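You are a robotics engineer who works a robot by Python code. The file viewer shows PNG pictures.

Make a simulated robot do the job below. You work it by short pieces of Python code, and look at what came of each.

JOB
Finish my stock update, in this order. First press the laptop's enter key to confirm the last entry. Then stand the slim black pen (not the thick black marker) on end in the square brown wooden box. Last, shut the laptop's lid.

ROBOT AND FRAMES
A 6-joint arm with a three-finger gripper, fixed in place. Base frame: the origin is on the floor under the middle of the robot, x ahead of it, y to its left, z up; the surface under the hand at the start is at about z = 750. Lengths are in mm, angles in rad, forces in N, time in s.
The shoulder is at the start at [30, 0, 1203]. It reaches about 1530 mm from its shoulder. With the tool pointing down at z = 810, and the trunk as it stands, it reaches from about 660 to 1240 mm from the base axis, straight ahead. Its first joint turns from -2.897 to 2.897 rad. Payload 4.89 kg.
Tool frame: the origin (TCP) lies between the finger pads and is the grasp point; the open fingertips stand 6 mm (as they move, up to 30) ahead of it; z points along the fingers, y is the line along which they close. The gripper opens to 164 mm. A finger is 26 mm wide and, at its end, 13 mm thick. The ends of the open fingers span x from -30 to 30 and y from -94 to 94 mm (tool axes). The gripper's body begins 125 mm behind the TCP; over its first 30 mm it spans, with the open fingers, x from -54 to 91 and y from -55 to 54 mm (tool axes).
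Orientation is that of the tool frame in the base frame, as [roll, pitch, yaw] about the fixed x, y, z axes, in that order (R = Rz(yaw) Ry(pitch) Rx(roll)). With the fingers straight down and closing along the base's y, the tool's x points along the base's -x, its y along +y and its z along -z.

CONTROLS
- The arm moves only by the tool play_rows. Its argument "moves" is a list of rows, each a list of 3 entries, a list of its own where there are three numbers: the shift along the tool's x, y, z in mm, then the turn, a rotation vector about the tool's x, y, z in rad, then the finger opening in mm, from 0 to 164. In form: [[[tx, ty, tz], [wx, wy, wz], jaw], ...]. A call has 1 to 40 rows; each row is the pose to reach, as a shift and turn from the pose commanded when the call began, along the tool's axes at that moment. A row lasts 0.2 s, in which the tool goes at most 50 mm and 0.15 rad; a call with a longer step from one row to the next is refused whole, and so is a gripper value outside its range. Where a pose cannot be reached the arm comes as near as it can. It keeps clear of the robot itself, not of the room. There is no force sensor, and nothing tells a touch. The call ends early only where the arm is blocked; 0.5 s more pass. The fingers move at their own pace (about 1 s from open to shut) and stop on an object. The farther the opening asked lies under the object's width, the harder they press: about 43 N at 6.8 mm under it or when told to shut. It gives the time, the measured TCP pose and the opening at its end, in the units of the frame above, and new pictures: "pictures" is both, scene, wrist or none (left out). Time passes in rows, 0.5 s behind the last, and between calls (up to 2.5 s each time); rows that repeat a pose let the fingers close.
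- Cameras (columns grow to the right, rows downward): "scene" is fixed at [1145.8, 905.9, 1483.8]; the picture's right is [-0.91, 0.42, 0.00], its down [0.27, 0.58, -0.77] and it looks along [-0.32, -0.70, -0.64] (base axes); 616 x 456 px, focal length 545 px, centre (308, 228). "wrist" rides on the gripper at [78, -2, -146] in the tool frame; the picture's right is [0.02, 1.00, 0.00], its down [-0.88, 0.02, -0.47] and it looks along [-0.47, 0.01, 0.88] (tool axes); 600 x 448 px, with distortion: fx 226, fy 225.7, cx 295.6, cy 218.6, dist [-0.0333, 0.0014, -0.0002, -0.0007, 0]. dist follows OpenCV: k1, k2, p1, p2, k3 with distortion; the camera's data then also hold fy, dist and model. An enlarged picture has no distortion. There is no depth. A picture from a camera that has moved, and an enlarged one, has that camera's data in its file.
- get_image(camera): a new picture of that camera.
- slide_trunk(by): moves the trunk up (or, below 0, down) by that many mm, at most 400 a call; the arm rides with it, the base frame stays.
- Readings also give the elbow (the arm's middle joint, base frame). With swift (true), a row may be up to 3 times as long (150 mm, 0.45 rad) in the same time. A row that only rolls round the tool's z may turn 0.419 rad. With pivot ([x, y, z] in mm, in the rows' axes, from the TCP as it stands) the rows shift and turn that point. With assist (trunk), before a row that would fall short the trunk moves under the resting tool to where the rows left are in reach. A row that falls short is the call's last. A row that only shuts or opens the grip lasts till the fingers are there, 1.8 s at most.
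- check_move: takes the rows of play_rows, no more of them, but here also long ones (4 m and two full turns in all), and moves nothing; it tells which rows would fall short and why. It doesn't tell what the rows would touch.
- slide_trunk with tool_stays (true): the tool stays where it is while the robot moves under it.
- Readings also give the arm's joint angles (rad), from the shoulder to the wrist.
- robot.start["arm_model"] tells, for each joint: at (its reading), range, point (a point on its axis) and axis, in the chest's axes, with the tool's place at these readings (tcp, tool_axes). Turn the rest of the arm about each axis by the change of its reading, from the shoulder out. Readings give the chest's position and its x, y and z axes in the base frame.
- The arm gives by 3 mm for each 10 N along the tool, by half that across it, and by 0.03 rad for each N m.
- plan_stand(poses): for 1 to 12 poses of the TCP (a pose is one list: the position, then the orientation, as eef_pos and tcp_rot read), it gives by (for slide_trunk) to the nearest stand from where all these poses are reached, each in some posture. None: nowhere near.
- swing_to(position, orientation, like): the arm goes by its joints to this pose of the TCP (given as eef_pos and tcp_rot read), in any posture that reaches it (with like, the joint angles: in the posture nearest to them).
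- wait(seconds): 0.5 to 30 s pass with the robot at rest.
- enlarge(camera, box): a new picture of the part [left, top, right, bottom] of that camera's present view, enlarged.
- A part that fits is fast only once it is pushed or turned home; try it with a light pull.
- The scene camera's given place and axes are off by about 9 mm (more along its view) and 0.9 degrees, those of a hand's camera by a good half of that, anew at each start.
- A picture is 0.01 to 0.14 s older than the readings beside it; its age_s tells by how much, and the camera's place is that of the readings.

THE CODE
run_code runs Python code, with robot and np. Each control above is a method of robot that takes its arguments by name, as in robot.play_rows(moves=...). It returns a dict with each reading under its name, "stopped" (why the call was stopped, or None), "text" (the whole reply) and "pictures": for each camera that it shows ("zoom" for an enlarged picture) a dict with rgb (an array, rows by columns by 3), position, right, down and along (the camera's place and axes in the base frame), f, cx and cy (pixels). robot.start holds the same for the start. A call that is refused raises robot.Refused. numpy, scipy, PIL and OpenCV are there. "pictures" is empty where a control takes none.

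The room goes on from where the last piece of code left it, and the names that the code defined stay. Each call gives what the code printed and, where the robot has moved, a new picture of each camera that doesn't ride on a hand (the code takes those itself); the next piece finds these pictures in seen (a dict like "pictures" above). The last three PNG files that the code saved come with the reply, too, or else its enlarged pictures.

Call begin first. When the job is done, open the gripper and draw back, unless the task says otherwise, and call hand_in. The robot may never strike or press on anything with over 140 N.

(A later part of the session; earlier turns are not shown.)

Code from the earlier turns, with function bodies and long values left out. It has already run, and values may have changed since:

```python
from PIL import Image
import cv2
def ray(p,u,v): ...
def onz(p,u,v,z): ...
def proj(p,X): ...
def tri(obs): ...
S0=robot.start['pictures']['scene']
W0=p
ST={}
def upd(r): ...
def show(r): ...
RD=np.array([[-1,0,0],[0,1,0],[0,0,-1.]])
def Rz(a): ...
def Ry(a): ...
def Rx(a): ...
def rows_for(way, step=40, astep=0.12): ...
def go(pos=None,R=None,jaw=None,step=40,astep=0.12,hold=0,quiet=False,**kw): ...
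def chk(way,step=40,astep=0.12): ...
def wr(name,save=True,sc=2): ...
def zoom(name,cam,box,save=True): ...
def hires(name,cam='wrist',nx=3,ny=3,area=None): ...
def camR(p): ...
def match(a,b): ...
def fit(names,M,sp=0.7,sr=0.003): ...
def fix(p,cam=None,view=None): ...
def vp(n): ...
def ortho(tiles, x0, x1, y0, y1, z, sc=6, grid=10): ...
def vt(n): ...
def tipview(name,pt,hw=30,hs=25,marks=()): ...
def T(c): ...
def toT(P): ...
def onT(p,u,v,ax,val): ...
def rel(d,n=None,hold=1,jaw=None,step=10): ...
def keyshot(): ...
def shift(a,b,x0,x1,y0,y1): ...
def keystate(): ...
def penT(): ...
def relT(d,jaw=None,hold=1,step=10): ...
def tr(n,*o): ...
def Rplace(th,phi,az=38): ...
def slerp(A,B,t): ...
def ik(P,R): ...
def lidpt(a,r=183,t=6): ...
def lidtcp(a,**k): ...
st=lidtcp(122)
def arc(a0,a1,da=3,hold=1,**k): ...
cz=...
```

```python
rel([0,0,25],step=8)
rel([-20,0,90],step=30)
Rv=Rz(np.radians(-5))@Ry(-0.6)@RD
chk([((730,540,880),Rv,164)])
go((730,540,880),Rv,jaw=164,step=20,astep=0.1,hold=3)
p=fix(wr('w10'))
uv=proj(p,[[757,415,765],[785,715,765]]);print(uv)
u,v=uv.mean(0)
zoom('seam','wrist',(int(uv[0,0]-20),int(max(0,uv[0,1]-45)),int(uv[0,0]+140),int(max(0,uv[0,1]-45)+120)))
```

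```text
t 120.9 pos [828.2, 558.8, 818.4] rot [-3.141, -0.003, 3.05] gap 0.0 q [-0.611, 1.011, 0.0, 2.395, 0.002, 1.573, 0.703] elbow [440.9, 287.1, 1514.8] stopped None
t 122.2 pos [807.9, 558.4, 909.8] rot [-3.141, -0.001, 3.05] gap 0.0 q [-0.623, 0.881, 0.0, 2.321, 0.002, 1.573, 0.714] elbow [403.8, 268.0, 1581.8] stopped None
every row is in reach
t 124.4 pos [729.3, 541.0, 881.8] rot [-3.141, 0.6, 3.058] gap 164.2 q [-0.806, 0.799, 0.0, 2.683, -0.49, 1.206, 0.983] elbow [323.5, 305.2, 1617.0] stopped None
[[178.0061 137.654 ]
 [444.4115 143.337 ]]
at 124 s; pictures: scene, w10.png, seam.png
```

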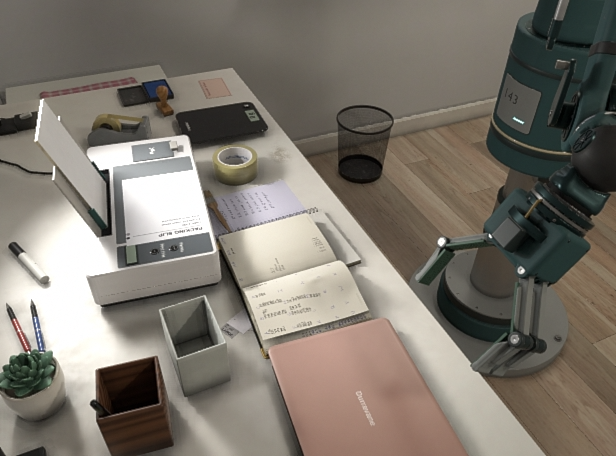

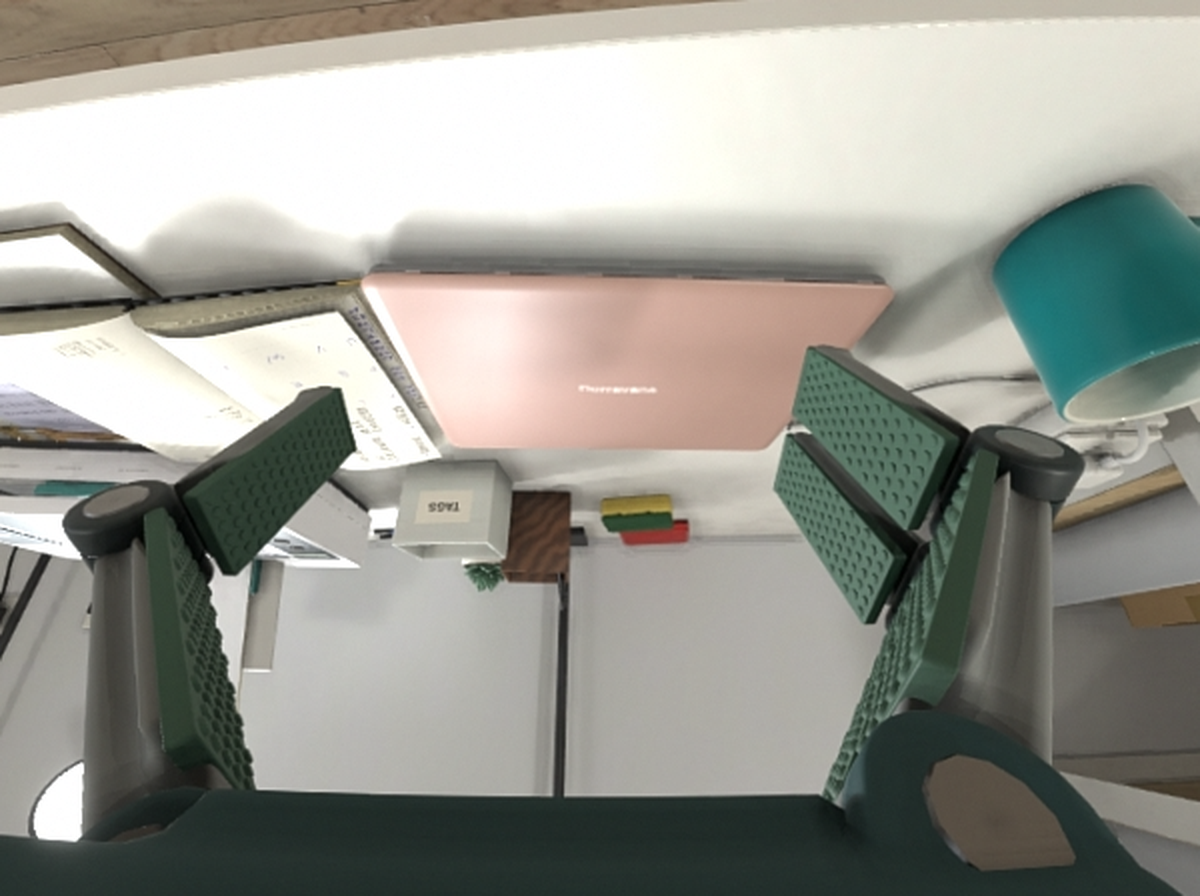

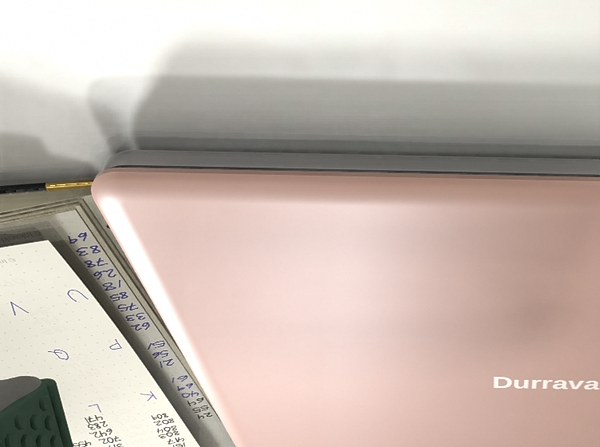

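```python
go((760,480,1050),RD,step=30,astep=0.1)
go((669,52,1105),RD,step=35,hold=1)
upd(robot.wait(seconds=3))
s=robot.get_image(camera='scene')['pictures']['scene']['rgb'];w=wr('wend',False)['rgb']
def pair(a,b):
    d=np.abs(cv2.GaussianBlur(a,(3,3),0).astype(int)-cv2.GaussianBlur(b,(3,3),0)).max(2)
    return np.hstack([a,b,np.repeat(np.clip(d*3,0,255)[...,None],3,2).astype(np.uint8)])
Image.fromarray(pair(S0['rgb'],s)).save('d1.png');Image.fromarray(pair(W0['rgb'],w)).save('d2.png')
z=zoom('penbox','scene',(60,340,210,456))
```

```text
t 126.4 pos [759.0, 479.9, 1048.8] rot [-3.141, -0.004, 3.139] gap 164.2 q [-0.583, 0.621, 0.0, 2.239, 0.0, 1.574, 0.585] elbow [319.7, 191.1, 1684.6] stopped None
t 129.8 pos [669.1, 51.8, 1103.3] rot [3.14, 0.008, 3.14] gap 164.2 q [-0.08, 0.243, 0.0, 2.332, 0.0, 1.566, 0.082] elbow [170.6, 12.9, 1783.0] stopped None
at 133 s; pictures: scene, d1.png, d2.png, penbox.png
```

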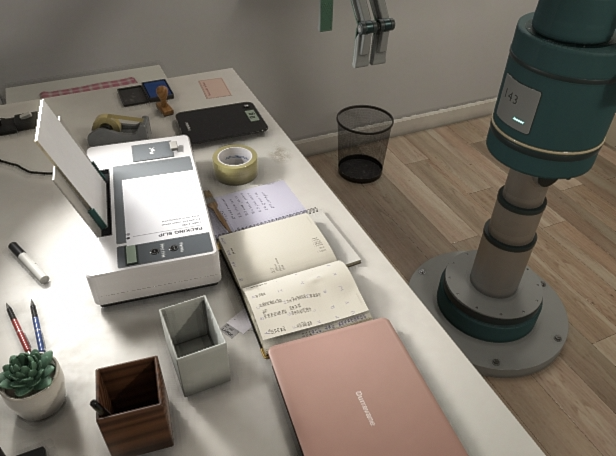

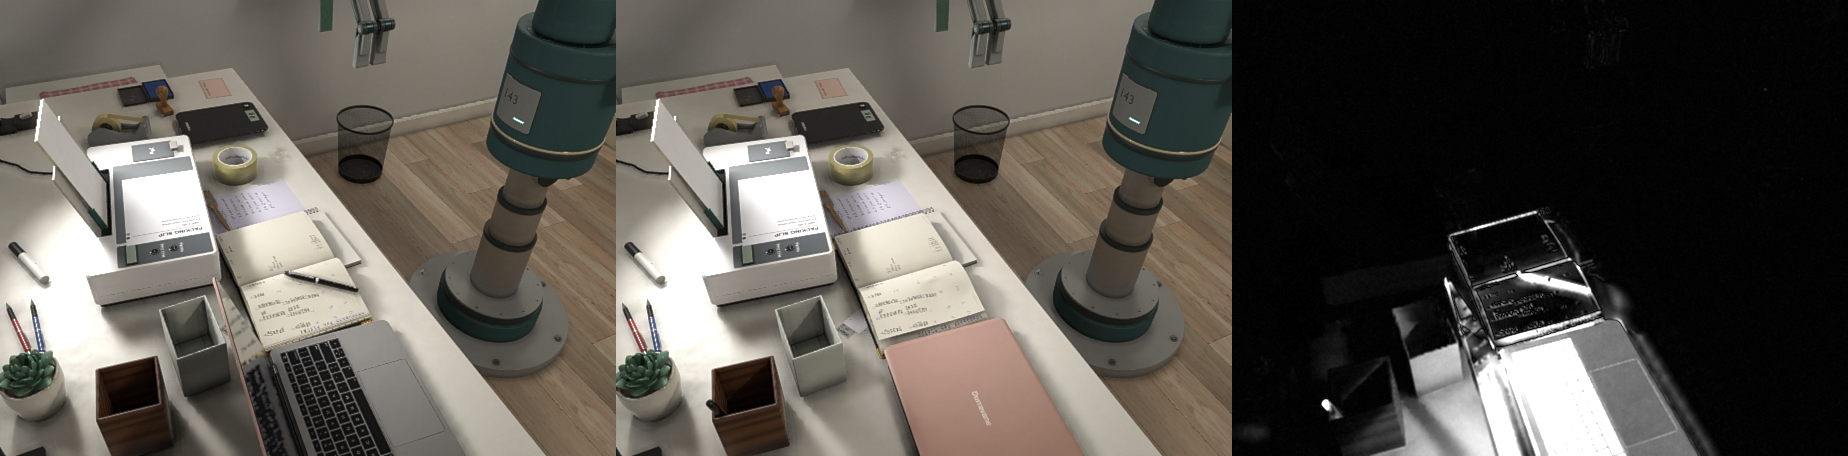

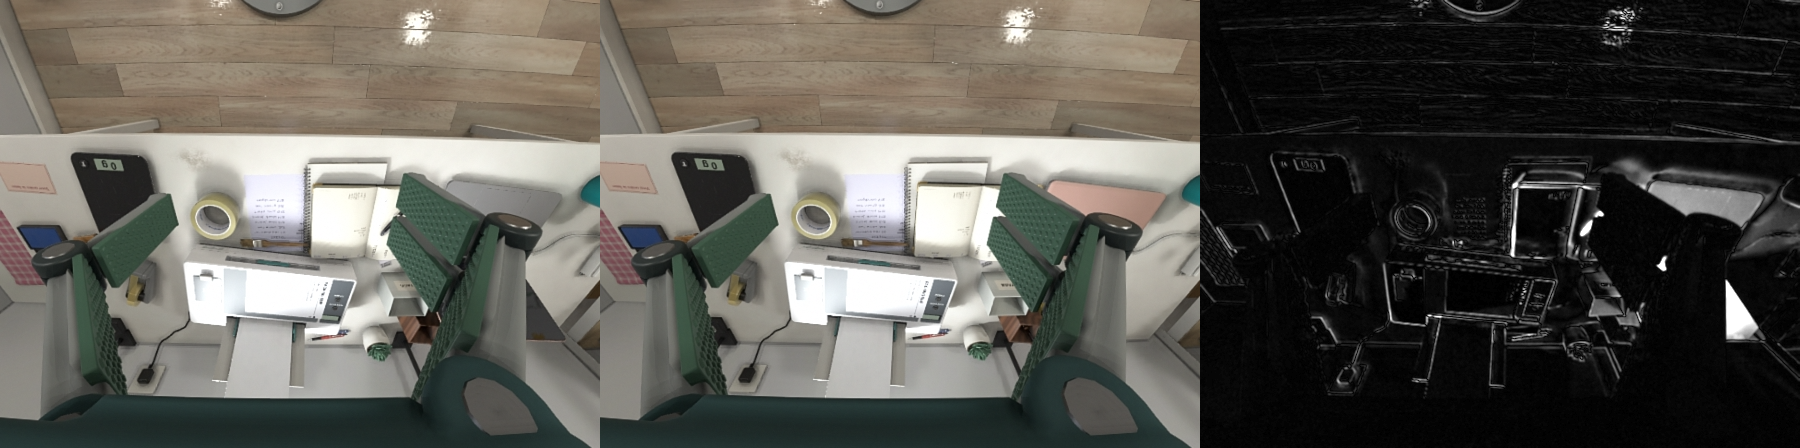

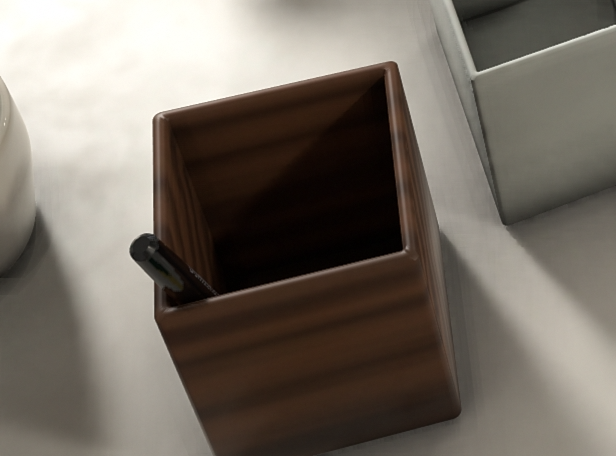

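Request:
hand_in()

```text
Handed in.
```

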